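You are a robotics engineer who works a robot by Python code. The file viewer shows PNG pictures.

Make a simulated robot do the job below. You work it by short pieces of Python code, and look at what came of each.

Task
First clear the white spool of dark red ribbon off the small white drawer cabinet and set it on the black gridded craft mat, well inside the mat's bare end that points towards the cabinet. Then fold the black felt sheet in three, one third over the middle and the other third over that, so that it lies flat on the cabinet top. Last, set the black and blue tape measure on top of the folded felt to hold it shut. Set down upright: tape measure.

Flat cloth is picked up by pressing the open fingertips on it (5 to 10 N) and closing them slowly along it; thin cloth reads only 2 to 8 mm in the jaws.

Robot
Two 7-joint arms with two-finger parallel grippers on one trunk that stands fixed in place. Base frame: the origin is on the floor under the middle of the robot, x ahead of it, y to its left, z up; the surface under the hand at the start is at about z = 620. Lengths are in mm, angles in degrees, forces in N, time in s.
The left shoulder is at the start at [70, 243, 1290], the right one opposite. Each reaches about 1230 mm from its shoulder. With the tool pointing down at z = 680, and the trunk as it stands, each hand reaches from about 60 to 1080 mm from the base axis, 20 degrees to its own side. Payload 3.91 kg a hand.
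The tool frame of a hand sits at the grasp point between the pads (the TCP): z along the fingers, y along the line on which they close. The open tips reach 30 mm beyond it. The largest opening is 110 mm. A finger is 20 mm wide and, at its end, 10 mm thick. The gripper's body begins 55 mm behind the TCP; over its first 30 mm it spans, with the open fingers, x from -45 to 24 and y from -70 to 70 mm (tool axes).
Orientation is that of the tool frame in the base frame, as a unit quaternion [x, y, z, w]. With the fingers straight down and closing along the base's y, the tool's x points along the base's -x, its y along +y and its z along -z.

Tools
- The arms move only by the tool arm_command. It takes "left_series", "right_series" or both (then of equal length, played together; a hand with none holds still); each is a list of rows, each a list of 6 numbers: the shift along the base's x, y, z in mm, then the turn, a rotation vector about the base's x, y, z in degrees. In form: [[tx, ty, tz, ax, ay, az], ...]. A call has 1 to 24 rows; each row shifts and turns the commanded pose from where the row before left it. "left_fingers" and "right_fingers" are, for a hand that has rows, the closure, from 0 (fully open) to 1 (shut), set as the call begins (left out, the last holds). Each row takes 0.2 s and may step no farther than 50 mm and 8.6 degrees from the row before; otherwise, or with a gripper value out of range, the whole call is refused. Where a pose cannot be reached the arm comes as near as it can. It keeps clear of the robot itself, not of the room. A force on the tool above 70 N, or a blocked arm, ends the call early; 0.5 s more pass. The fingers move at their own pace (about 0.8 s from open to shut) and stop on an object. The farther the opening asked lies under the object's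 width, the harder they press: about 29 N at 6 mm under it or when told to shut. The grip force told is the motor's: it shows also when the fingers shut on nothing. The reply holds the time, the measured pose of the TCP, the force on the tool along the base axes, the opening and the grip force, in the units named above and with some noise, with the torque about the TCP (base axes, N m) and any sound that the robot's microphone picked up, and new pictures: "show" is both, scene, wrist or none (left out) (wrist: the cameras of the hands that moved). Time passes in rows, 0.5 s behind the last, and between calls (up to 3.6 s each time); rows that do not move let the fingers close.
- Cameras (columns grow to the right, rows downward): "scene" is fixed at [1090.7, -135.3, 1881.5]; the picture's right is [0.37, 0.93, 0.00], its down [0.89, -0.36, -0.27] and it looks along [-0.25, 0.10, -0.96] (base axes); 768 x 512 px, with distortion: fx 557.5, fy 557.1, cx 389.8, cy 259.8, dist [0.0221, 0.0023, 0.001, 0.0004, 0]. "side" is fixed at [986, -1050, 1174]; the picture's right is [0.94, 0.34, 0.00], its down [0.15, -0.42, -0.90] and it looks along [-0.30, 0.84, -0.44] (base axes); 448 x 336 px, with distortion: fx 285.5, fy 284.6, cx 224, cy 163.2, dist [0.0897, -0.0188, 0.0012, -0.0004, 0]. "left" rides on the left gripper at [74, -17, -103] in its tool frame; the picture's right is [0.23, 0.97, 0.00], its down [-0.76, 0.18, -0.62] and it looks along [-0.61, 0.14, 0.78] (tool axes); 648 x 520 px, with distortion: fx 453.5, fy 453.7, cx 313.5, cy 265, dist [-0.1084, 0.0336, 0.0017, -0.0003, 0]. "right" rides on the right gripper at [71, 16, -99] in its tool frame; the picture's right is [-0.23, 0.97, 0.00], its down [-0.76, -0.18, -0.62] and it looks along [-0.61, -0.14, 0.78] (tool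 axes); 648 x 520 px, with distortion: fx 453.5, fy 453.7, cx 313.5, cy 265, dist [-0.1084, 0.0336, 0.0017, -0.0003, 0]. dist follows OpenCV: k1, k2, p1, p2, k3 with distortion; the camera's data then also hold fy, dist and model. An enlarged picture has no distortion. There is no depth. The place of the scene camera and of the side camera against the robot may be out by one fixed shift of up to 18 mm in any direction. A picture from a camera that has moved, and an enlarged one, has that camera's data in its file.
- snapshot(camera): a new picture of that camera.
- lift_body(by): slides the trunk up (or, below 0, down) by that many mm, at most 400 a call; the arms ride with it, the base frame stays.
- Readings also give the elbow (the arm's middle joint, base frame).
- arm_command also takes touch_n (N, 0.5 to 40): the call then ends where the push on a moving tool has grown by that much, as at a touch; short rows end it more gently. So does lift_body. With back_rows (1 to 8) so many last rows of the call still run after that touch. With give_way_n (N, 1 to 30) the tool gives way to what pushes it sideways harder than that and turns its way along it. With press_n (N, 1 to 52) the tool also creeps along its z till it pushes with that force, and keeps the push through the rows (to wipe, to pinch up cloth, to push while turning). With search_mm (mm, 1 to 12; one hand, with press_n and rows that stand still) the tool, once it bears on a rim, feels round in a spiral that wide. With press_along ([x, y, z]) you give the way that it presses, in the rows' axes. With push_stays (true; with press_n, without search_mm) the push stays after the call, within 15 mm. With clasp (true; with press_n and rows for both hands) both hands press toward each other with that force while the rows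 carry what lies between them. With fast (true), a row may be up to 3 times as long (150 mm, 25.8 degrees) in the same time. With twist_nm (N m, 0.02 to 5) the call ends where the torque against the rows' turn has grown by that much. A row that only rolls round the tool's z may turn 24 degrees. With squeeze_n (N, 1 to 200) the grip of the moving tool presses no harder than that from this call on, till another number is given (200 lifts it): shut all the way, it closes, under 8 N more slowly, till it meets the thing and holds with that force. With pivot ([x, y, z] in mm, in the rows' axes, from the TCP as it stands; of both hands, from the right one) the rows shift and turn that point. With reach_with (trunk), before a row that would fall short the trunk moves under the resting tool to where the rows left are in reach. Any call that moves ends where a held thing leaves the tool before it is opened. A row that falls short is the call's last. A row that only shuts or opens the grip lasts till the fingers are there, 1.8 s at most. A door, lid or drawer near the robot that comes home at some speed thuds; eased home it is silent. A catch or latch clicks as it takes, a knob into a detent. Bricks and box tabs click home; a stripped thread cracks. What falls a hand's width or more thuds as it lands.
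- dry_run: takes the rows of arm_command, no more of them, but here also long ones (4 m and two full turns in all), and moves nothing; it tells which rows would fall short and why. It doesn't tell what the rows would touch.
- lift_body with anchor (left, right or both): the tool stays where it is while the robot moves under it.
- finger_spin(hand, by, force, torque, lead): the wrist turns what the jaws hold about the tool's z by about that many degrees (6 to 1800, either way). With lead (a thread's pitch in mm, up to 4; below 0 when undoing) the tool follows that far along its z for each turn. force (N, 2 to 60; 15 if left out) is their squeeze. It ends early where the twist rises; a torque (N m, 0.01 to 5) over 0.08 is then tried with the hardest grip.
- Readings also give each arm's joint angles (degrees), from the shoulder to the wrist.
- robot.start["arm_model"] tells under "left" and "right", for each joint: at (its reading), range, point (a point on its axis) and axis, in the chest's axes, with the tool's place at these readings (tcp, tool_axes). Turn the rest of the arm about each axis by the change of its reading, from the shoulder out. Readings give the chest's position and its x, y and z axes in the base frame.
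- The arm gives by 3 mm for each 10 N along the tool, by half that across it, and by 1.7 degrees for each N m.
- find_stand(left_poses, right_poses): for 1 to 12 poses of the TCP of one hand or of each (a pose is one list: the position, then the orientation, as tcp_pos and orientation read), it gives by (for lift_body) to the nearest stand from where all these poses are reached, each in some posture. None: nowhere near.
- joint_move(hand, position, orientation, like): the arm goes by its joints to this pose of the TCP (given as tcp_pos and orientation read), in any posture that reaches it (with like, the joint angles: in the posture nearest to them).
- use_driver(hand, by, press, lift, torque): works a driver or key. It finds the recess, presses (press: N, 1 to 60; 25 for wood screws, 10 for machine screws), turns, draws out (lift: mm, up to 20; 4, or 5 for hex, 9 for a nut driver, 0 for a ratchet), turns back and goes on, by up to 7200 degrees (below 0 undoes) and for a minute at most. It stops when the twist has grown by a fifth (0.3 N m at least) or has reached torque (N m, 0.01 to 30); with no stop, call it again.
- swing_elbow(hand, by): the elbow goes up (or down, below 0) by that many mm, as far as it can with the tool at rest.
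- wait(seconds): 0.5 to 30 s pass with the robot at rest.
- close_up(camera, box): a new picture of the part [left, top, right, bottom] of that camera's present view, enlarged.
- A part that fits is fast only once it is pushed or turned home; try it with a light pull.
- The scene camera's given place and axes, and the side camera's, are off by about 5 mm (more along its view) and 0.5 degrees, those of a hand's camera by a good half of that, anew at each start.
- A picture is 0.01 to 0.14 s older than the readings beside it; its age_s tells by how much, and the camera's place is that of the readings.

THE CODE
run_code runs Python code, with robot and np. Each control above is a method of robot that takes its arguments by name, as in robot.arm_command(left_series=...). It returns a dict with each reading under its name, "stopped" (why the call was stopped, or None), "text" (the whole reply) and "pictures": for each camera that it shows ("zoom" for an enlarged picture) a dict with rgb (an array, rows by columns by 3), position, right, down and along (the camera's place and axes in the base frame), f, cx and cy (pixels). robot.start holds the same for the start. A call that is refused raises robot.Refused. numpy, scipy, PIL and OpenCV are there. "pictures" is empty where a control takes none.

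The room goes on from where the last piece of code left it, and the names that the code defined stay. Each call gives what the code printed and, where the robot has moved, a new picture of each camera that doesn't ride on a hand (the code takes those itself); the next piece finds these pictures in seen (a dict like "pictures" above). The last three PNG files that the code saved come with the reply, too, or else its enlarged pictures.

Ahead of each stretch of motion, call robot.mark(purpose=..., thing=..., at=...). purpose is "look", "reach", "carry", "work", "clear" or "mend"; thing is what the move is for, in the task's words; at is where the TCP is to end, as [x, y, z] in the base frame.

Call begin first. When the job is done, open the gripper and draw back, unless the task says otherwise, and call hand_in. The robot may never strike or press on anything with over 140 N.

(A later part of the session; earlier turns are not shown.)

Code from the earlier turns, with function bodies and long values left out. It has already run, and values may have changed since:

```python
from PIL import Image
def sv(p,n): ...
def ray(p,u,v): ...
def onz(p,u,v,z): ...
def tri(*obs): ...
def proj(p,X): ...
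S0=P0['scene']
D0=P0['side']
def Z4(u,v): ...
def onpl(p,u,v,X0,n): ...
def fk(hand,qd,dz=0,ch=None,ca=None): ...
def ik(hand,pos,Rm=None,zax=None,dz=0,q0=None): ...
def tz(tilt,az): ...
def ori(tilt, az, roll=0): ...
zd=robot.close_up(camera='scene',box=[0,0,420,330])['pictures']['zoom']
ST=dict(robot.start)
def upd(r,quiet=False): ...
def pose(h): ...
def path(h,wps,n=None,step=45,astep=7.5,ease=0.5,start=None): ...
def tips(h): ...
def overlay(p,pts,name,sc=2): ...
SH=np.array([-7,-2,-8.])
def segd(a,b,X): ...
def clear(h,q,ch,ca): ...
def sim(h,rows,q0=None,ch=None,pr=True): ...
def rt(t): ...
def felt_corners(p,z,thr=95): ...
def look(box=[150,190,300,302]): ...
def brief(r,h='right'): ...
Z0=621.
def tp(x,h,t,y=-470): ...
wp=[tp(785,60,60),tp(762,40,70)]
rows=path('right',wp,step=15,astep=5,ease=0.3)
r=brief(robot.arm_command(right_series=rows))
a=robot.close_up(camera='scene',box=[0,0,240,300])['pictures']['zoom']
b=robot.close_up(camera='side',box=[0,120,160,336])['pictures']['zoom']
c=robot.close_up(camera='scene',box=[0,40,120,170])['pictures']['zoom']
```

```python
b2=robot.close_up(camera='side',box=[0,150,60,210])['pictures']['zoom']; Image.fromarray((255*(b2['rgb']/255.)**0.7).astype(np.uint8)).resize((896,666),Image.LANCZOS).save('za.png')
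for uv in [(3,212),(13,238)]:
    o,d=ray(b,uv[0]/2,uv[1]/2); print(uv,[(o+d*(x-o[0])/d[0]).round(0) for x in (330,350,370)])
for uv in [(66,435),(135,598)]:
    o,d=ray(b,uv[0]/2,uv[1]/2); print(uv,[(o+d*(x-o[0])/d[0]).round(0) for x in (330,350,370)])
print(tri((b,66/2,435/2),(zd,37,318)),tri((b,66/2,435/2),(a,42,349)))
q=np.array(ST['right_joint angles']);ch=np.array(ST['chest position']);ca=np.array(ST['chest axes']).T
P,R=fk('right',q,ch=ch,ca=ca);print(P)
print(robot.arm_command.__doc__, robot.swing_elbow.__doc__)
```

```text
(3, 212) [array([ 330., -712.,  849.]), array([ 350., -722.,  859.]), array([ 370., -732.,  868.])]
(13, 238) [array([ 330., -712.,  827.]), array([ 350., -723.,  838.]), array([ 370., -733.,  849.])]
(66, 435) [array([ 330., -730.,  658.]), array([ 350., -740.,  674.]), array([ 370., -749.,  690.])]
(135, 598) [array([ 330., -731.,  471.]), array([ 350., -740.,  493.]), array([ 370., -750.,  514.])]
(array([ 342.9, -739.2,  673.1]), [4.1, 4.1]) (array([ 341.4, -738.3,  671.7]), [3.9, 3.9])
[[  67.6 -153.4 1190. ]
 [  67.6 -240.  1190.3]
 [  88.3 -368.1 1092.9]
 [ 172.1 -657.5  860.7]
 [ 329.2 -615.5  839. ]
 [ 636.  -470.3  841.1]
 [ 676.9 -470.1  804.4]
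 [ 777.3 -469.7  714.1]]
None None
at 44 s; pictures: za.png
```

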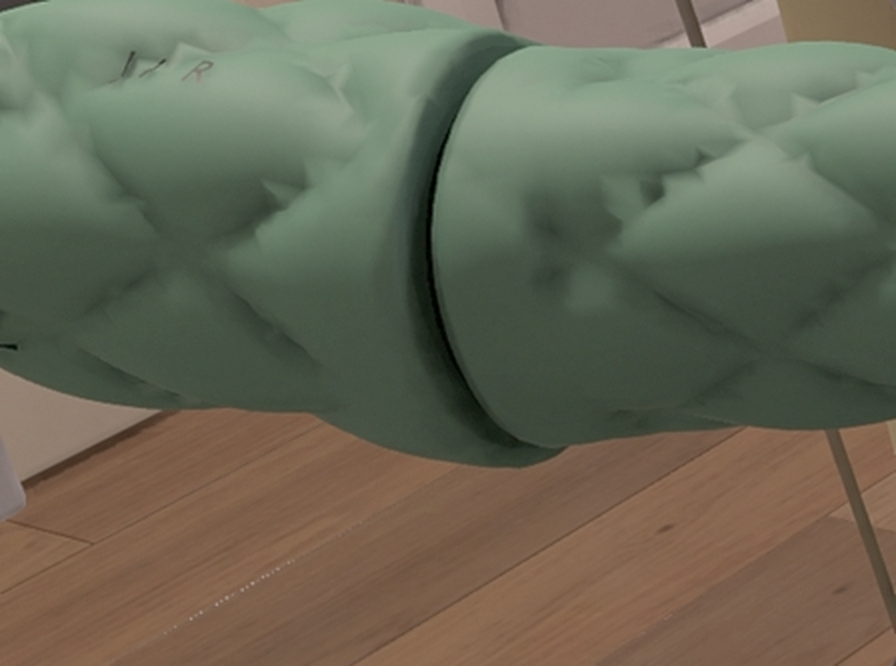

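```python
robot.mark(purpose='mend',thing='black felt sheet',at=ST['right_tcp_pos'])
r=brief(robot.swing_elbow(hand='right',by=-55))
wp=[tp(785,60,60),tp(762,40,70)]
rows=path('right',wp,step=15,astep=5,ease=0.3)
print(len(rows),robot.dry_run(right_series=rows)['text']); sim('right',rows)
```

```text
{'right_tcp_pos': [784.7, -471.0, 707.2], 'right_orientation': [0.65, 0.644, 0.289, 0.282], 'right_force': [-0.7, 0.1, 0.4], 'right_ft_torque': [-0.06, 0.04, 0.0], 'right_finger_gap': 2.2, 'right_grasp_force': 17.7, 'right_elbow': [172.5, -658.1, 857.2]} stopped (right hand): the arm was blocked; the commanded pose is now the measured one ['clock: 45.2', 'right hand out of reach, approached as far as the arm can: row 1', 'the right forearm leant on something, up to 27 N', 'stops so far: 2', 'stopped (right hand): the arm was blocked; the commanded pose is now the measured one']
7 every row is in reach
0 [ 773. -471.  715.] elbow [ 161. -654.  853.] [785, 834, 588, 550, 522] [ 10.  51. -23. 104.  24. -46. 126.] 0
1 [ 767. -470.  713.] elbow [ 146. -650.  845.] [787, 839, 590, 550, 523] [  7.  51. -21. 104.  20. -43. 128.] 0
2 [ 758. -470.  708.] elbow [ 127. -641.  831.] [790, 844, 594, 551, 525] [  4.  49. -18. 105.  15. -39. 129.] 0
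3 [ 749. -470.  702.] elbow [ 107. -628.  814.] [792, 847, 599, 552, 528] [  0.  47. -15. 105.  10. -35. 130.] 0
4 [ 740. -470.  695.] elbow [  88. -613.  797.] [793, 848, 603, 553, 531] [ -2.  44. -12. 105.   6. -31. 131.] 0
5 [ 733. -470.  687.] elbow [  74. -598.  783.] [794, 848, 607, 554, 534] [ -4.  42. -10. 105.   3. -28. 131.] 0
6 [ 728. -470.  680.] elbow [  62. -584.  772.] [794, 847, 610, 556, 537] [ -6.  40.  -9. 105.   0. -25. 131.] 0
at 45 s; pictures: scene, side
```

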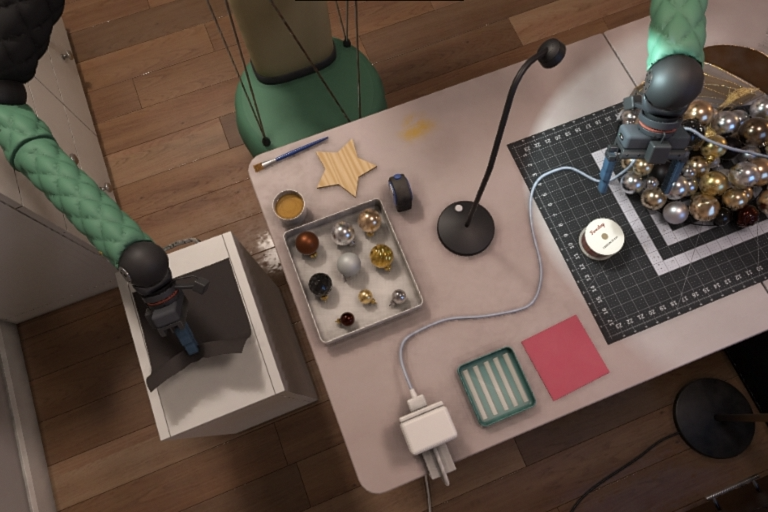

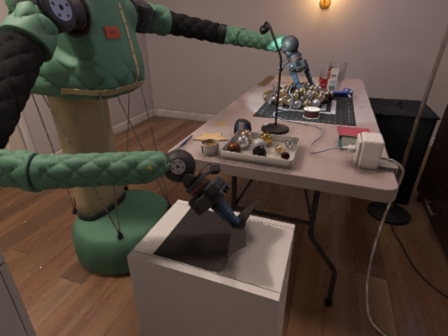

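```python
q0=np.array(ST['right_joint angles']);ch=np.array(ST['chest position']);ca=np.array(ST['chest axes']).T
for by in (5,20,50,100,140):
    q=sim('right',[[0,0,-by/5,0,0,0]]*5,pr=False); P,R=fk('right',q,dz=by,ch=ch,ca=ca); print(by,P[3],P[4],q)
for by in (100,140):
    q=sim('right',[[0,0,-by/5,0,0,0]]*5,pr=False); sim('right',rows,q0=q,ch=ch+[0,0,by])
    print(clear('left',np.array(ST['left_joint angles']),ch+[0,0,by],ca))
```

```text
5 [ 171.6 -654.4  861.9] [ 329.  -613.7  840.3] [ 11.7  51.5 -24.1 102.6  26.8 -47.8 124.8]
20 [ 170.3 -650.   871.1] [ 327.6 -610.7  846.2] [ 11.3  50.8 -24.4 101.5  26.1 -46.7 124.6]
50 [ 168.3 -640.7  889.6] [ 325.2 -604.3  858.2] [ 10.7  49.3 -25.   99.1  24.6 -44.3 124.4]
100 [ 166.7 -623.8  920.7] [ 322.2 -592.8  878.7] [  9.9  46.8 -26.   94.6  22.4 -40.4 123.8]
140 [ 167.  -609.1  946.2] [ 320.8 -582.7  895.5] [  9.6  44.7 -26.8  90.6  20.8 -37.1 123.2]
0 [ 773. -471.  715.] elbow [ 155. -620.  914.] [778, 818, 588, 550, 522] [  8.  46. -24.  95.  19. -38. 125.] 0
1 [ 767. -470.  713.] elbow [ 140. -613.  904.] [780, 822, 590, 550, 523] [  6.  45. -22.  96.  15. -35. 126.] 0
2 [ 758. -470.  708.] elbow [ 120. -600.  888.] [781, 824, 594, 551, 525] [  2.  43. -19.  96.  11. -31. 127.] 0
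3 [ 749. -470.  702.] elbow [ 100. -582.  871.] [782, 825, 599, 552, 528] [ -1.  40. -16.  96.   6. -27. 128.] 0
4 [ 740. -470.  695.] elbow [  82. -563.  855.] [782, 825, 603, 553, 531] [ -3.  37. -13.  95.   2. -23. 128.] 0
5 [ 733. -470.  687.] elbow [  69. -545.  842.] [781, 823, 607, 554, 534] [ -5.  35. -10.  95.  -1. -19. 128.] 0
6 [ 728. -470.  680.] elbow [  60. -530.  832.] [780, 821, 610, 556, 537] [ -6.  33.  -8.  94.  -3. -16. 127.] 0
([446, 353, 143, 120, 166], array([ 306.5,  723.9, 1203. ]))
0 [ 773. -471.  715.] elbow [ 155. -604.  939.] [777, 810, 588, 550, 522] [  8.  44. -25.  91.  18. -35. 124.] 0
1 [ 767. -470.  713.] elbow [ 140. -596.  928.] [778, 813, 590, 550, 523] [  5.  43. -23.  92.  14. -32. 126.] 0
2 [ 758. -470.  708.] elbow [ 120. -581.  912.] [779, 815, 594, 551, 525] [  2.  40. -19.  92.   9. -28. 126.] 0
3 [ 749. -470.  702.] elbow [ 100. -561.  895.] [779, 815, 599, 552, 528] [ -1.  37. -16.  92.   4. -23. 127.] 0
4 [ 740. -470.  695.] elbow [  83. -541.  880.] [779, 813, 603, 553, 531] [ -3.  35. -12.  91.   1. -19. 127.] 0
5 [ 733. -470.  687.] elbow [  72. -523.  868.] [778, 811, 607, 554, 534] [ -4.  32. -10.  90.  -2. -15. 126.] 0
6 [ 728. -470.  680.] elbow [  63. -508.  859.] [777, 808, 610, 556, 537] [ -5.  30.  -8.  89.  -4. -12. 125.] 0
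([455, 360, 153, 122, 164], array([ 306.5,  723.9, 1243. ]))
at 45 s; pictures: none, as the robot has not moved
```

```python
robot.mark(purpose='mend',thing='black felt sheet',at=ST['right_tcp_pos'])
r=brief(robot.lift_body(by=100,anchor='right'))
wp=[tp(785,60,60),tp(762,40,70)]
rows=path('right',wp,step=15,astep=5,ease=0.3)
print(len(rows),robot.dry_run(right_series=rows)['text']); sim('right',rows)
```

```text
{'right_tcp_pos': [784.6, -471.3, 707.1], 'right_orientation': [0.65, 0.644, 0.289, 0.282], 'right_force': [-0.6, -0.5, 0.1], 'right_ft_torque': [0.04, 0.04, -0.02], 'right_finger_gap': 2.2, 'right_grasp_force': 17.8, 'right_elbow': [167.6, -624.0, 917.8]} None ['clock: 47.4', 'stops so far: 2']
7 every row is in reach
0 [ 774. -469.  714.] elbow [ 155. -619.  912.] [776, 817, 586, 549, 520] [  8.  46. -24.  95.  20. -38. 125.] 0
1 [ 767. -469.  712.] elbow [ 140. -612.  902.] [778, 821, 589, 549, 522] [  5.  45. -22.  96.  16. -35. 126.] 0
2 [ 759. -469.  708.] elbow [ 121. -599.  886.] [780, 823, 593, 549, 524] [  2.  43. -19.  96.  11. -31. 127.] 0
3 [ 749. -468.  702.] elbow [ 100. -581.  869.] [781, 825, 597, 550, 526] [ -1.  40. -16.  96.   6. -27. 128.] 0
4 [ 741. -468.  694.] elbow [  83. -562.  853.] [781, 824, 602, 552, 530] [ -3.  37. -13.  96.   2. -23. 128.] 0
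5 [ 734. -468.  686.] elbow [  69. -545.  840.] [780, 822, 605, 553, 532] [ -5.  35. -10.  95.  -1. -19. 128.] 0
6 [ 728. -468.  680.] elbow [  60. -529.  831.] [779, 820, 608, 554, 535] [ -6.  33.  -8.  94.  -3. -16. 127.] 0
at 47 s; pictures: scene, side
```

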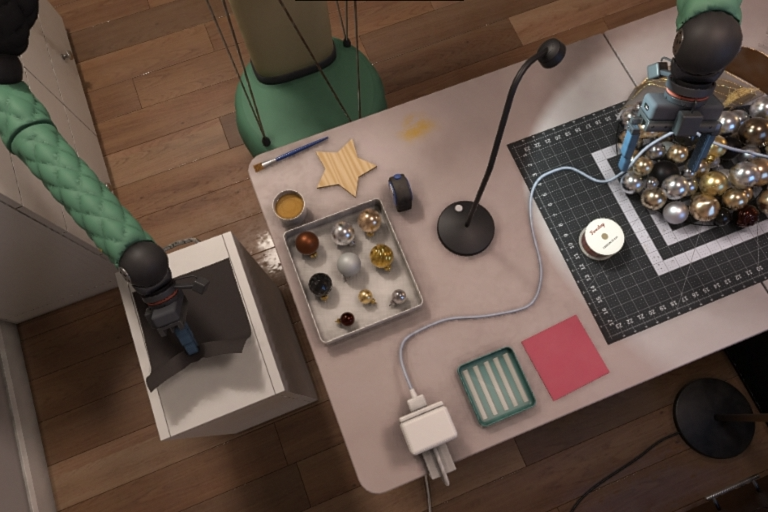

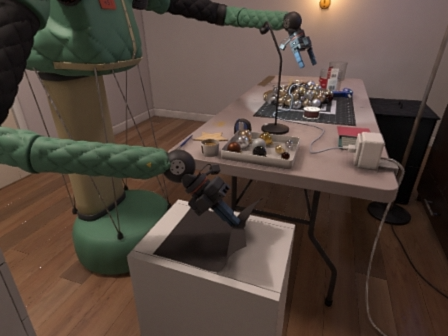

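```python
robot.mark(purpose='work',thing='black felt sheet',at=tp(762,40,70)[0].tolist())
r=brief(robot.arm_command(right_series=rows))
zs,w,zf=look()
```

```text
{'right_tcp_pos': [735.1, -470.4, 671.5], 'right_orientation': [0.583, 0.576, 0.406, 0.404], 'right_force': [0.0, 0.9, 0.6], 'right_ft_torque': [0.01, 0.0, -0.02], 'right_finger_gap': 2.2, 'right_grasp_force': 18.1, 'right_elbow': [62.8, -531.9, 829.8]} None ['clock: 49.2', "right joints allow a turn about the tool's z of: [140.0, -360.0]", 'stops so far: 2']
at 49 s; pictures: scene, side, za.png, r.png, z1.png
```

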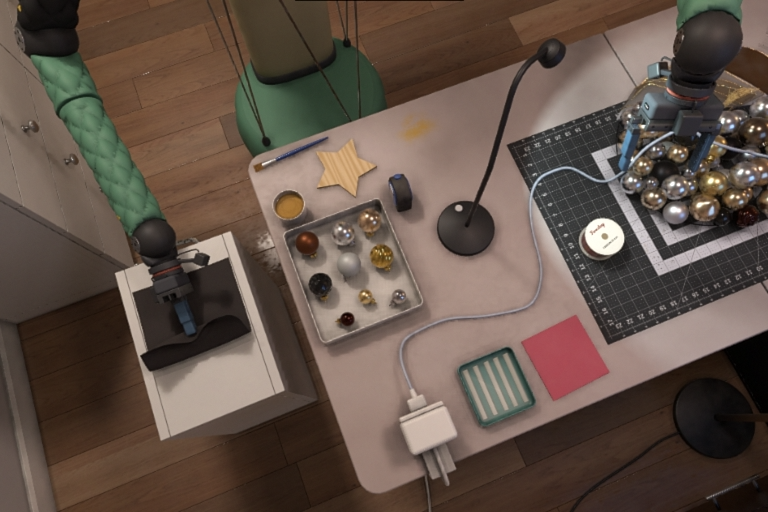

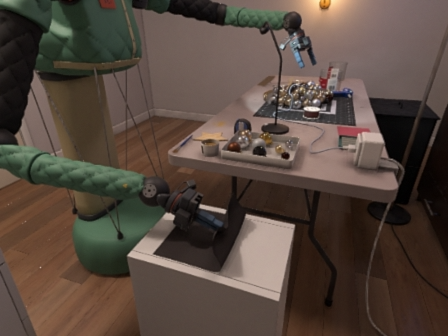

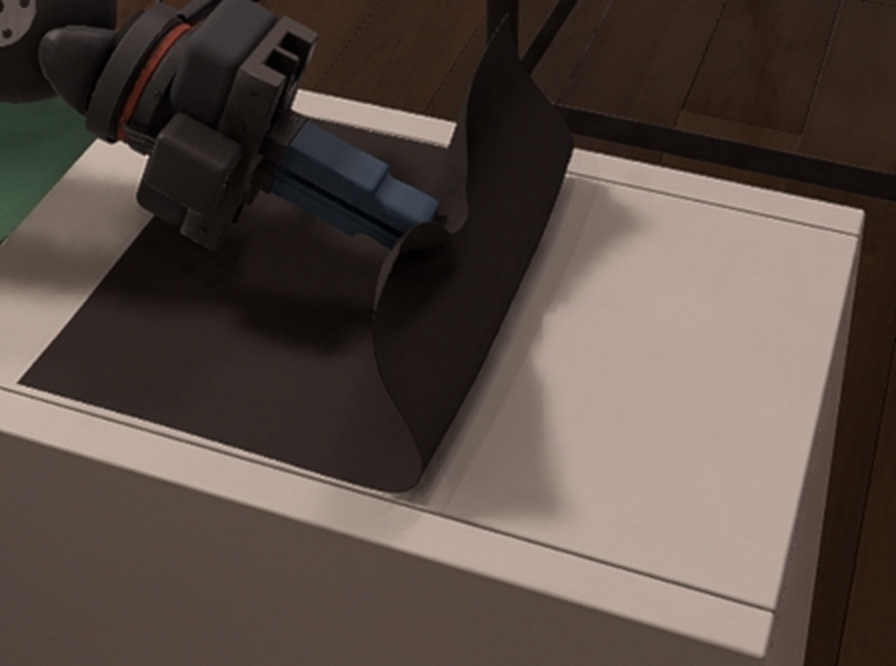

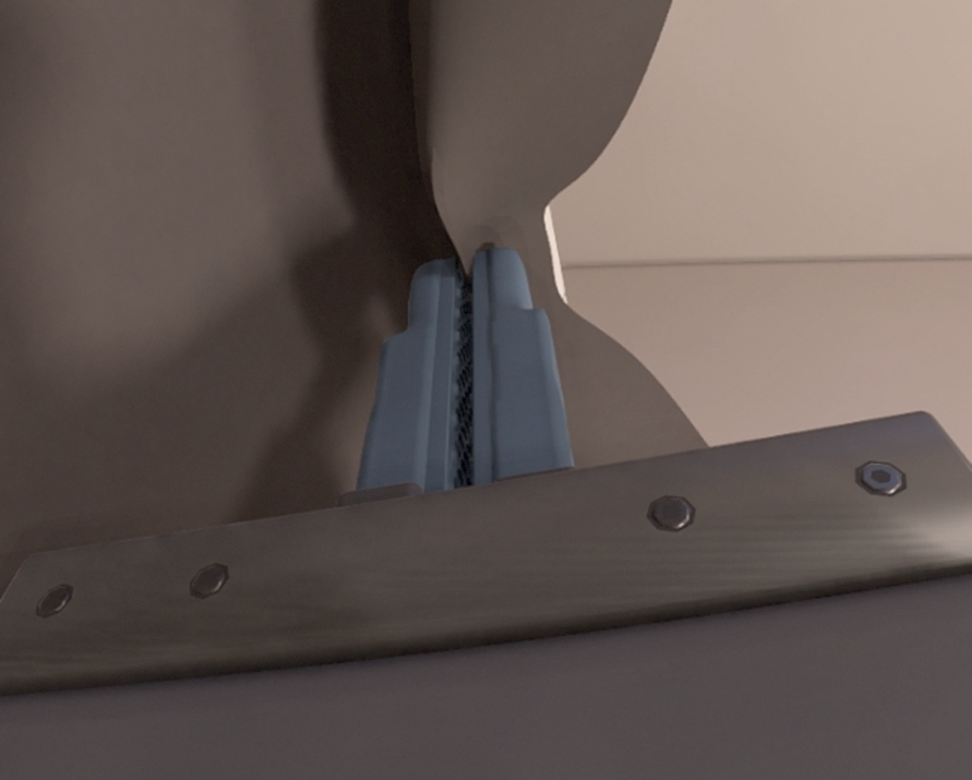

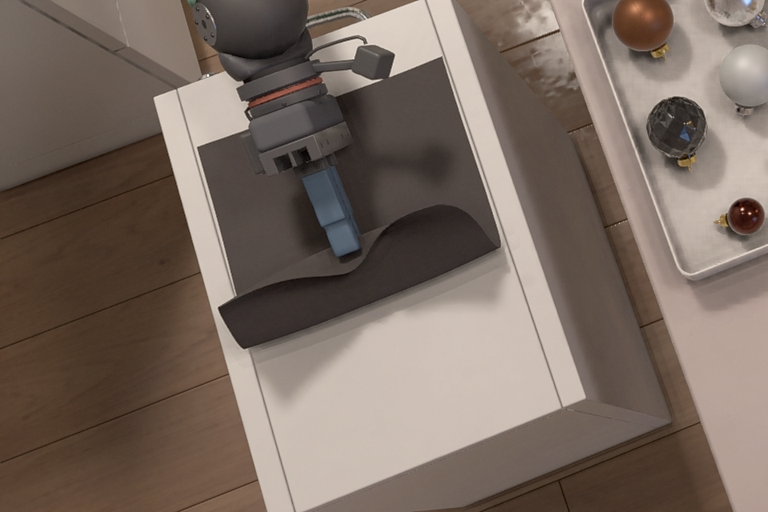

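```python
def ZS(p,u,v): return (p,(u+.5)/2-.5,(v+.5)/2-.5)
print('near corners',onz(zf,197,147,630)+SH,onz(zf,441,58,630)+SH, onz(*ZS(zs,17,383),630)+SH)
print('fold ends',onz(zf,246,348,640)+SH,onz(zf,499,246,640)+SH, tri((zf,246,348),ZS(zs,421,470))[0]+SH)
print('corner R',tri((zf,219,307),ZS(zs,376,300))[0]+SH,'corner L',tri((zf,440,205),ZS(zs,504,12))[0]+SH)
prof=[(300,463),(360,481),(395,491),(412,488),(421,470),(417,445),(400,412),(382,375),(373,335),(376,300)]
pp=np.array([onpl(*ZS(zs,*uv),np.array([0,-579,0]),np.array([0,1,0]))+SH for uv in prof]);print(pp,np.cumsum(np.linalg.norm(np.diff(pp,axis=0),axis=1)))
zz=robot.close_up(camera='side',box=[185,200,265,275])['pictures']['zoom'];Image.fromarray((255*(zz['rgb']/255.)**0.55).astype(np.uint8)).resize((896,666),Image.LANCZOS).save('za.png')
```

```text
near corners [ 609.2 -580.5  622. ] [ 611.6 -353.2  622. ] [ 610.2 -579.3  622. ]
fold ends [ 799.5 -583.5  632. ] [ 797.  -355.9  632. ] [ 800.4 -581.   639.2]
corner R [ 776.8 -567.7  708.3] corner L [ 767.2 -373.8  724.8]
[[ 746.5 -581.   624.3]
 [ 773.1 -581.   623.7]
 [ 788.4 -581.   623.7]
 [ 795.8 -581.   628.1]
 [ 799.8 -581.   639.3]
 [ 798.2 -581.   652.2]
 [ 791.1 -581.   667.2]
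 [ 783.8 -581.   684. ]
 [ 780.4 -581.   703.2]
 [ 782.  -581.   721. ]] [ 26.7  42.   50.6  62.5  75.5  92.1 110.4 129.9 147.7]
at 49 s; pictures: za.png
```

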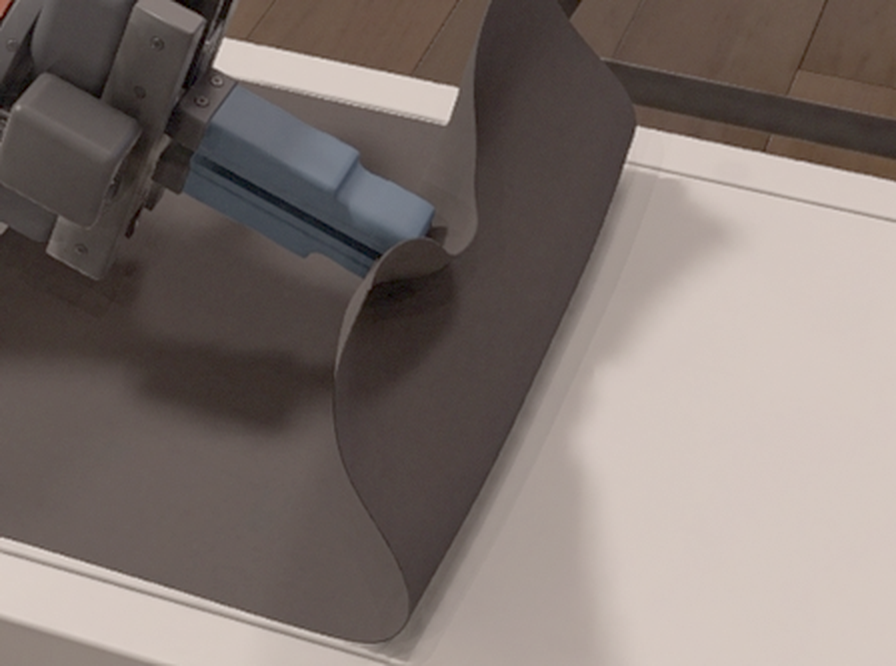

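```python
rows=path('right',[tp(751,23,66)],n=4,ease=0.3)
robot.mark(purpose='work',thing='black felt sheet',at=tp(751,23,66)[0].tolist())
r=brief(robot.arm_command(right_series=rows,touch_n=4))
def look(box=[150,190,300,302],g=0.6):
    zs=robot.close_up(camera='side',box=box)['pictures']['zoom'];Image.fromarray((255*(zs['rgb']/255.)**g).astype(np.uint8)).resize((896,666),Image.LANCZOS).save('za.png')
    w=robot.snapshot(camera='right')['pictures']['right']; Image.fromarray((255*(w['rgb']/255.)**0.65).astype(np.uint8)).resize((972,780),Image.LANCZOS).save('r.png')
    zf=robot.close_up(camera='scene',box=[70,235,340,435])['pictures']['zoom']; Image.fromarray((255*(zf['rgb']/255.)**0.7).astype(np.uint8)).save('z1.png')
    return zs,w,zf
zs,w,zf=look()
```

```text
{'right_tcp_pos': [723.8, -468.9, 655.1], 'right_orientation': [0.596, 0.588, 0.388, 0.385], 'right_force': [-0.2, -0.8, 0.2], 'right_ft_torque': [-0.01, 0.03, 0.01], 'right_finger_gap': 2.2, 'right_grasp_force': 18.1, 'right_elbow': [60.6, -547.4, 843.1]} None ['clock: 50.6', "right joints allow a turn about the tool's z of: [140.0, -360.0]", 'stops so far: 2']
at 51 s; pictures: scene, side, za.png, r.png, z1.png
```

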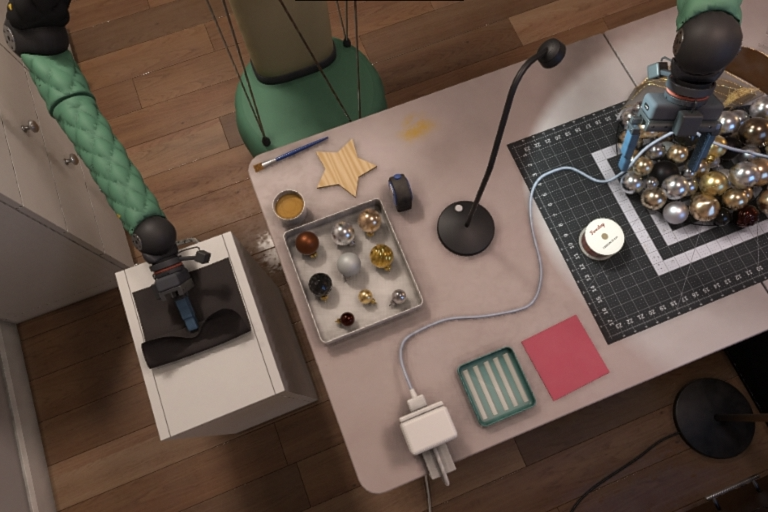

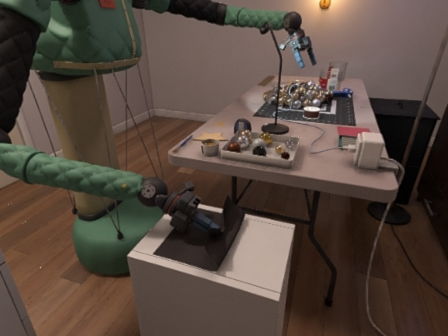

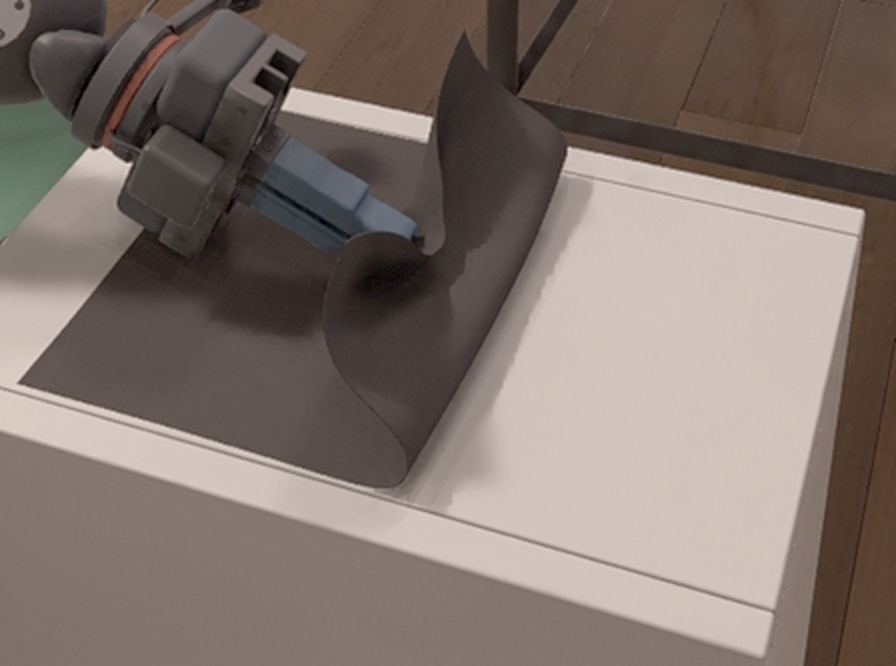

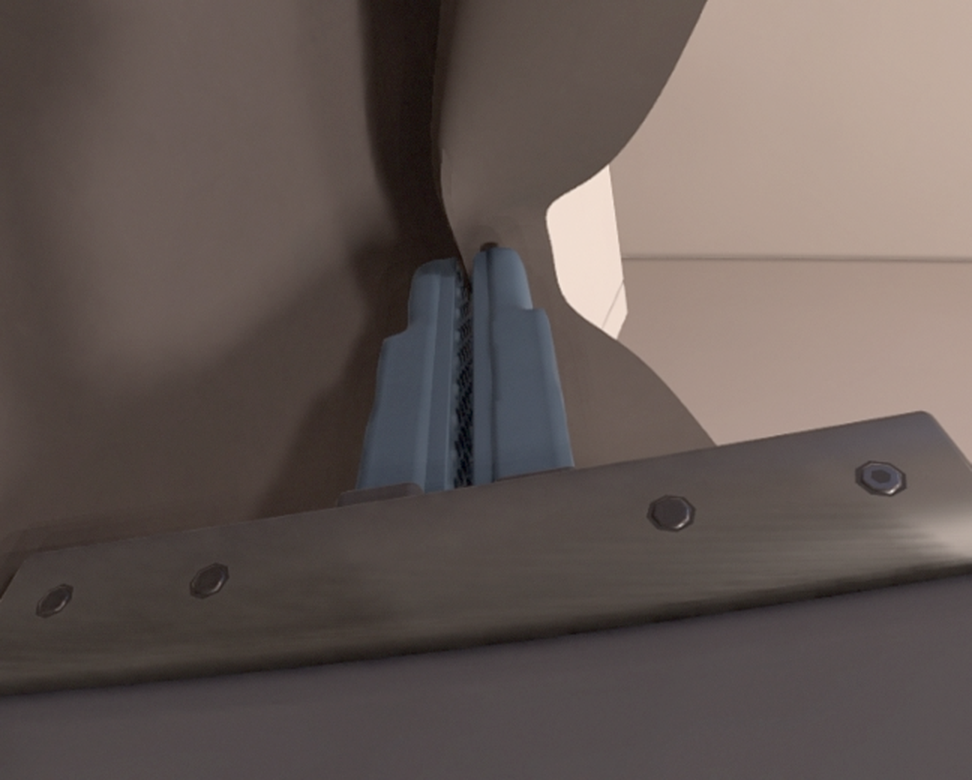

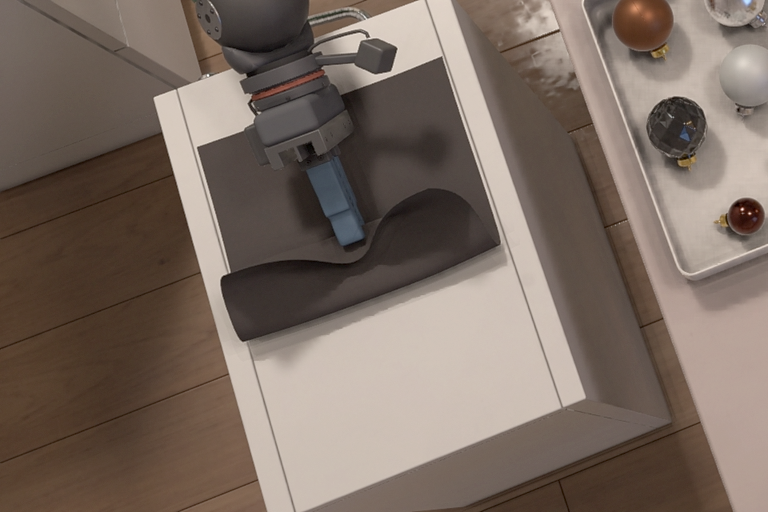

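```python
p,R=pose('right')
rows=[[0]*6]*2+path('right',[(p+[-62,0,9],R)],n=6,ease=0.5)
sim('right',rows[2:])
robot.mark(purpose='clear',thing='black felt sheet',at=(p+[-62,0,9]).tolist())
r=brief(robot.arm_command(right_series=rows,right_fingers=0.88))
zs,w,zf=look()
```

```text
0 [ 711. -469.  666.] elbow [  54. -548.  845.] [785, 836, 613, 558, 540] [ -6.  35. -11.  95.  -4. -19. 131.] 0
1 [ 701. -469.  667.] elbow [  43. -549.  846.] [788, 843, 617, 559, 543] [ -8.  35. -10.  96.  -4. -19. 131.] 0
2 [ 686. -469.  669.] elbow [  29. -550.  848.] [791, 852, 622, 561, 548] [-10.  35.  -9.  98.  -4. -19. 131.] 0
3 [ 672. -469.  671.] elbow [  14. -550.  850.] [795, 862, 628, 563, 553] [-12.  36.  -8.  99.  -5. -19. 131.] 0
4 [ 661. -469.  673.] elbow [   4. -551.  852.] [797, 869, 632, 565, 556] [-13.  36.  -7. 100.  -5. -19. 131.] 0
5 [ 655. -469.  674.] elbow [  -2. -551.  853.] [799, 873, 635, 566, 558] [-14.  36.  -7. 101.  -5. -19. 131.] 0
{'right_tcp_pos': [661.2, -469.7, 664.5], 'right_orientation': [0.596, 0.588, 0.387, 0.386], 'right_force': [1.0, 0.5, -0.7], 'right_ft_torque': [0.03, 0.05, 0.02], 'right_finger_gap': 13.4, 'right_grasp_force': 0.1, 'right_elbow': [-0.7, -551.5, 846.4]} None ['clock: 52.9', "right joints allow a turn about the tool's z of: [130.0, -360.0]", 'stops so far: 2']
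at 53 s; pictures: scene, side, za.png, r.png, z1.png
```

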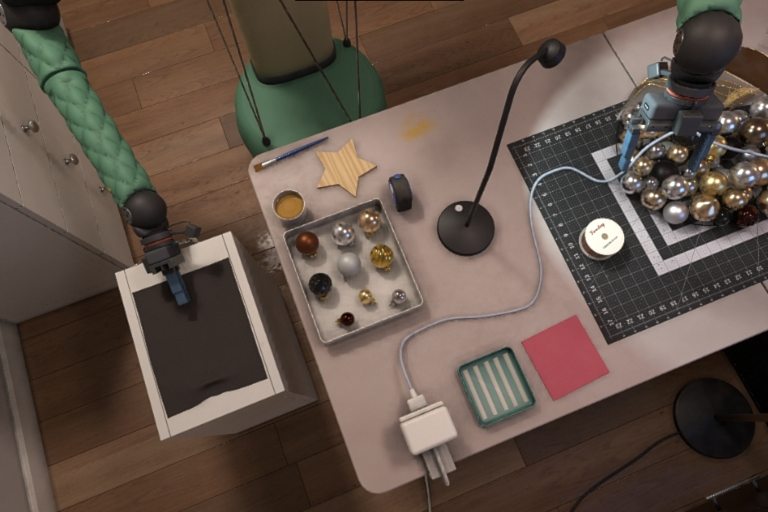

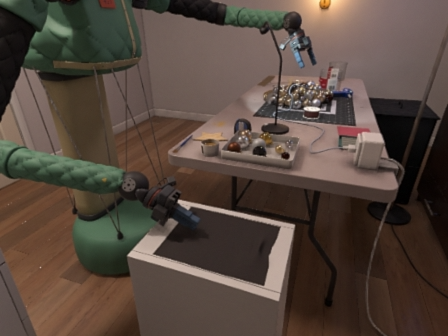

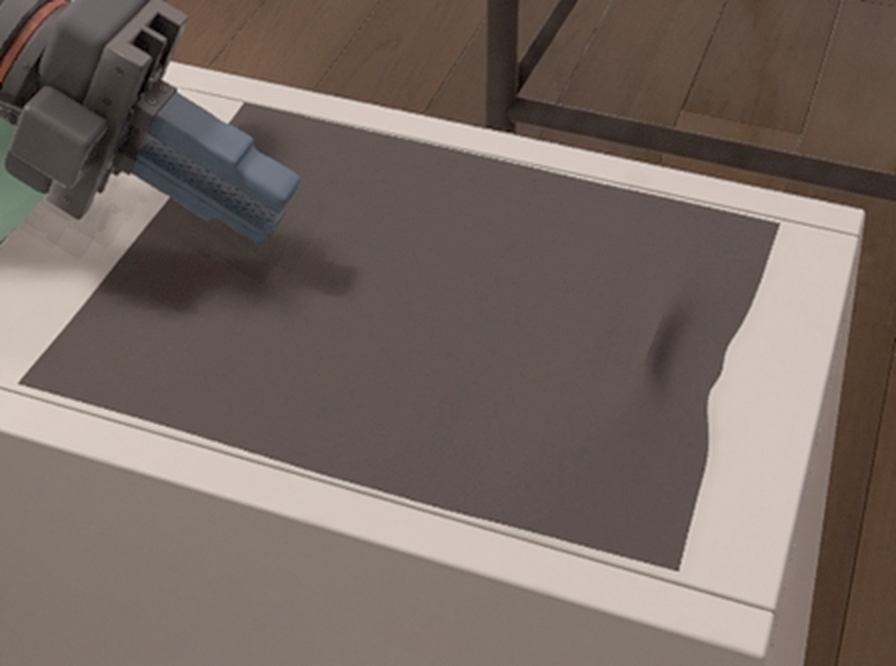

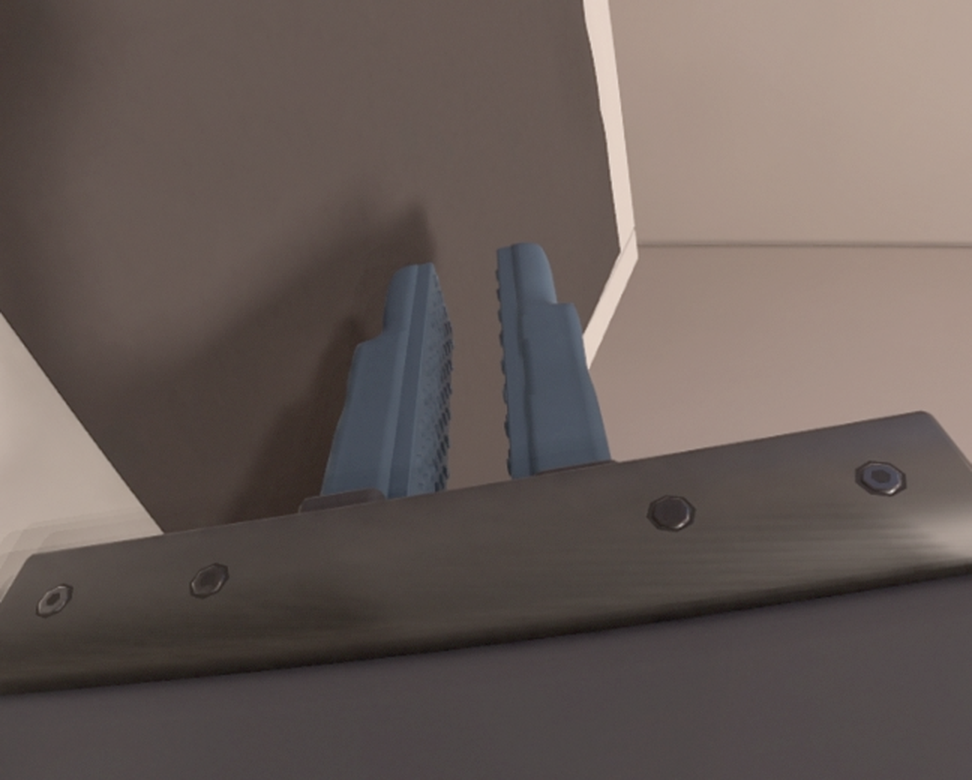

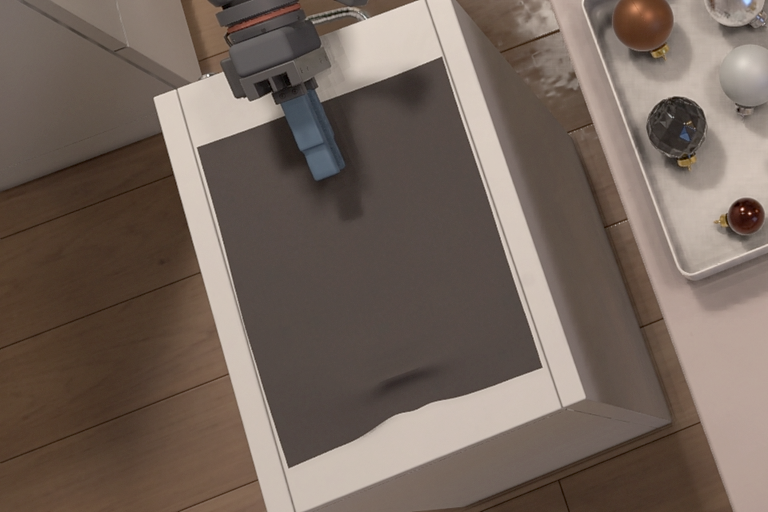

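```python
print(felt_corners(zf,630)+SH)
sa=robot.close_up(camera='side',box=[190,115,310,175])['pictures']['zoom']; Image.fromarray(sa['rgb']).resize((896,666),Image.LANCZOS).save('za.png')
sb=robot.close_up(camera='scene',box=[240,150,450,350])['pictures']['zoom']; sv(sb,'z1.png')
objs={'copper':((307,243),(401,780)),'black':((320,285),(556,805)),'red':((346,319),(716,826)),'silver':((343,234),(451,736)),'cup':((289,204),(255,740)),'grey':((349,263),(554,757))}
for k,(s_,d_) in objs.items(): X,e=tri((S0,*s_),Z4(*d_));print(k,X+SH,e)
print('tray corner',tri((S0,284,234),Z4(320,790))[0]+SH,tri((S0,324,344),Z4(757,855))[0]+SH)
ca=np.array(ST['chest axes']).T
qL=[57.3,-16.5,-92.2,62.2,44.2,-52.3,27.5]
for dz in (-100,-50,0):
  for tip in ([790,-400,625],[790,-440,625],[712,-430,628]):
    for az in (-45,-70,-90):
      out=[]
      for tilt in (25,35,45):
        Rm=ori(tilt,az).as_matrix();q,e=ik('left',np.array(tip)-30*Rm[:,2]+[-5,3,8],Rm,dz=dz,q0=qL);P,_=fk('left',q,dz)
        t=(-190-P[4][1])/(P[5][1]-P[4][1]);X=P[4]+t*(P[5]-P[4])
        out.append(f"t{tilt} e{e:.0f} q2 {q[1]:.0f} q4 {q[3]:.0f} f({X[0]:.0f},{X[2]:.0f})")
      print(dz,tip,az,' | '.join(out))
```

```text
[[ 406.7 -713.   622. ]
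 [ 850.4 -813.4  622. ]
 [ 933.2 -608.1  622. ]
 [ 550.9 -606.7  622. ]
 [ 545.1 -556.1  622. ]
 [ 549.3 -540.4  622. ]
 [ 577.1 -536.8  622. ]
 [ 585.6 -520.5  622. ]
 [ 584.4 -506.2  622. ]
 [ 605.9 -500.1  622. ]
 [ 611.  -514.6  622. ]
 [ 609.3 -577.8  622. ]
 [ 614.  -580.9  622. ]
 [ 905.3 -580.3  622. ]
 [ 905.7 -527.1  622. ]
 [ 897.8 -485.1  622. ]
 [ 907.  -357.4  622. ]
 [ 611.9 -352.4  622. ]
 [ 610.6 -466.   622. ]
 [ 598.7 -468.2  622. ]
 [ 589.1 -464.5  622. ]
 [ 582.  -449.3  622. ]
 [ 563.5 -449.6  622. ]
 [ 558.1 -437.6  622. ]
 [ 550.7 -435.4  622. ]
 [ 549.6 -415.1  622. ]
 [ 544.1 -413.5  622. ]
 [ 536.7 -452.2  622. ]
 [ 527.3 -455.2  622. ]
 [ 531.3 -419.2  622. ]
 [ 549.6 -399.9  622. ]
 [ 547.8 -363.   622. ]
 [ 458.7 -584.1  622. ]
 [ 483.9 -585.8  622. ]
 [ 491.  -581.1  622. ]
 [ 495.3 -593.4  622. ]
 [ 469.4 -606.5  622. ]
 [ 467.  -612.5  622. ]
 [ 483.3 -615.6  622. ]
 [ 446.3 -614.8  622. ]]
copper [ 696.7 -167.1  767.8] [0.7, 0.7]
black [ 790.1 -172.8  768.4] [1.8, 1.8]
red [ 874.4 -148.4  758.8] [0.7, 0.7]
silver [704.8 -90.9 766.8] [1.7, 1.7]
cup [ 608.  -172.7  782.6] [0.0, 0.0]
grey [ 770.1 -101.4  767. ] [0.1, 0.1]
tray corner [ 661.4 -204.8  771.7] [ 905.2 -206.   771.5]
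-100 [790, -400, 625] -45 t25 e0 q2 -9 q4 60 f(671,856) | t35 e0 q2 -6 q4 66 f(660,832) | t45 e0 q2 -3 q4 69 f(646,801)
-100 [790, -400, 625] -70 t25 e0 q2 -8 q4 58 f(703,853) | t35 e0 q2 -4 q4 62 f(707,830) | t45 e0 q2 -1 q4 65 f(709,802)
-100 [790, -400, 625] -90 t25 e0 q2 -10 q4 52 f(725,853) | t35 e0 q2 -6 q4 55 f(741,827) | t45 e0 q2 -4 q4 57 f(758,801)
-100 [790, -440, 625] -45 t25 e0 q2 -14 q4 54 f(652,865) | t35 e0 q2 -10 q4 60 f(646,840) | t45 e0 q2 -8 q4 64 f(633,809)
-100 [790, -440, 625] -70 t25 e0 q2 -13 q4 51 f(680,862) | t35 e0 q2 -9 q4 56 f(688,837) | t45 e0 q2 -6 q4 60 f(692,810)
-100 [790, -440, 625] -90 t25 e0 q2 -15 q4 44 f(702,870) | t35 e0 q2 -11 q4 49 f(721,843) | t45 e0 q2 -9 q4 51 f(732,808)
-100 [712, -430, 628] -45 t25 e0 q2 -9 q4 68 f(610,857) | t35 e0 q2 -6 q4 73 f(594,831) | t45 e0 q2 -4 q4 76 f(575,800)
-100 [712, -430, 628] -70 t25 e0 q2 -8 q4 66 f(640,858) | t35 e0 q2 -4 q4 71 f(639,836) | t45 e0 q2 -1 q4 73 f(635,808)
-100 [712, -430, 628] -90 t25 e0 q2 -9 q4 62 f(662,857) | t35 e0 q2 -5 q4 65 f(670,831) | t45 e0 q2 -2 q4 67 f(681,809)
-50 [790, -400, 625] -45 t25 e0 q2 -10 q4 55 f(664,866) | t35 e0 q2 -7 q4 61 f(655,840) | t45 e0 q2 -4 q4 64 f(641,808)
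-50 [790, -400, 625] -70 t25 e0 q2 -10 q4 52 f(696,862) | t35 e0 q2 -6 q4 57 f(702,836) | t45 e0 q2 -3 q4 59 f(706,806)
-50 [790, -400, 625] -90 t25 e0 q2 -12 q4 46 f(719,865) | t35 e0 q2 -8 q4 49 f(736,835) | t45 e0 q2 -6 q4 50 f(753,803)
-50 [790, -440, 625] -45 t25 e0 q2 -16 q4 48 f(642,879) | t35 e0 q2 -12 q4 54 f(638,852) | t45 e0 q2 -9 q4 58 f(626,819)
-50 [790, -440, 625] -70 t25 e0 q2 -15 q4 44 f(670,874) | t35 e0 q2 -11 q4 50 f(680,847) | t45 e0 q2 -8 q4 54 f(685,817)
-50 [790, -440, 625] -90 t25 e0 q2 -18 q4 37 f(687,882) | t35 e0 q2 -14 q4 41 f(709,850) | t45 e0 q2 -11 q4 43 f(728,821)
-50 [712, -430, 628] -45 t25 e0 q2 -10 q4 64 f(603,867) | t35 e0 q2 -7 q4 68 f(588,840) | t45 e0 q2 -5 q4 71 f(570,808)
-50 [712, -430, 628] -70 t25 e0 q2 -9 q4 62 f(634,868) | t35 e0 q2 -6 q4 66 f(634,844) | t45 e0 q2 -3 q4 68 f(632,815)
-50 [712, -430, 628] -90 t25 e0 q2 -10 q4 57 f(654,865) | t35 e0 q2 -7 q4 60 f(667,843) | t45 e0 q2 -4 q4 61 f(677,814)
0 [790, -400, 625] -45 t25 e0 q2 -13 q4 48 f(656,878) | t35 e0 q2 -9 q4 54 f(649,850) | t45 e0 q2 -6 q4 58 f(636,816)
0 [790, -400, 625] -70 t25 e0 q2 -12 q4 45 f(687,873) | t35 e0 q2 -8 q4 50 f(696,843) | t45 e0 q2 -5 q4 53 f(701,811)
0 [790, -400, 625] -90 t25 e0 q2 -15 q4 37 f(708,877) | t35 e0 q2 -11 q4 41 f(730,845) | t45 e0 q2 -9 q4 42 f(749,811)
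0 [790, -440, 625] -45 t25 e0 q2 -19 q4 40 f(628,896) | t35 e0 q2 -14 q4 47 f(629,867) | t45 e0 q2 -11 q4 51 f(619,832)
0 [790, -440, 625] -70 t25 e0 q2 -19 q4 36 f(654,891) | t35 e0 q2 -14 q4 43 f(669,858) | t45 e0 q2 -11 q4 46 f(676,825)
0 [790, -440, 625] -90 t25 e7 q2 -20 q4 30 f(676,901) | t35 e0 q2 -18 q4 31 f(695,868) | t45 e0 q2 -15 q4 33 f(716,833)
0 [712, -430, 628] -45 t25 e0 q2 -12 q4 58 f(595,880) | t35 e0 q2 -9 q4 63 f(582,851) | t45 e0 q2 -6 q4 65 f(564,817)
0 [712, -430, 628] -70 t25 e0 q2 -11 q4 56 f(626,878) | t35 e0 q2 -7 q4 60 f(629,852) | t45 e0 q2 -5 q4 62 f(629,823)
0 [712, -430, 628] -90 t25 e0 q2 -12 q4 51 f(645,875) | t35 e0 q2 -9 q4 54 f(657,847) | t45 e0 q2 -6 q4 55 f(673,821)
at 53 s; pictures: za.png, z1.png
```

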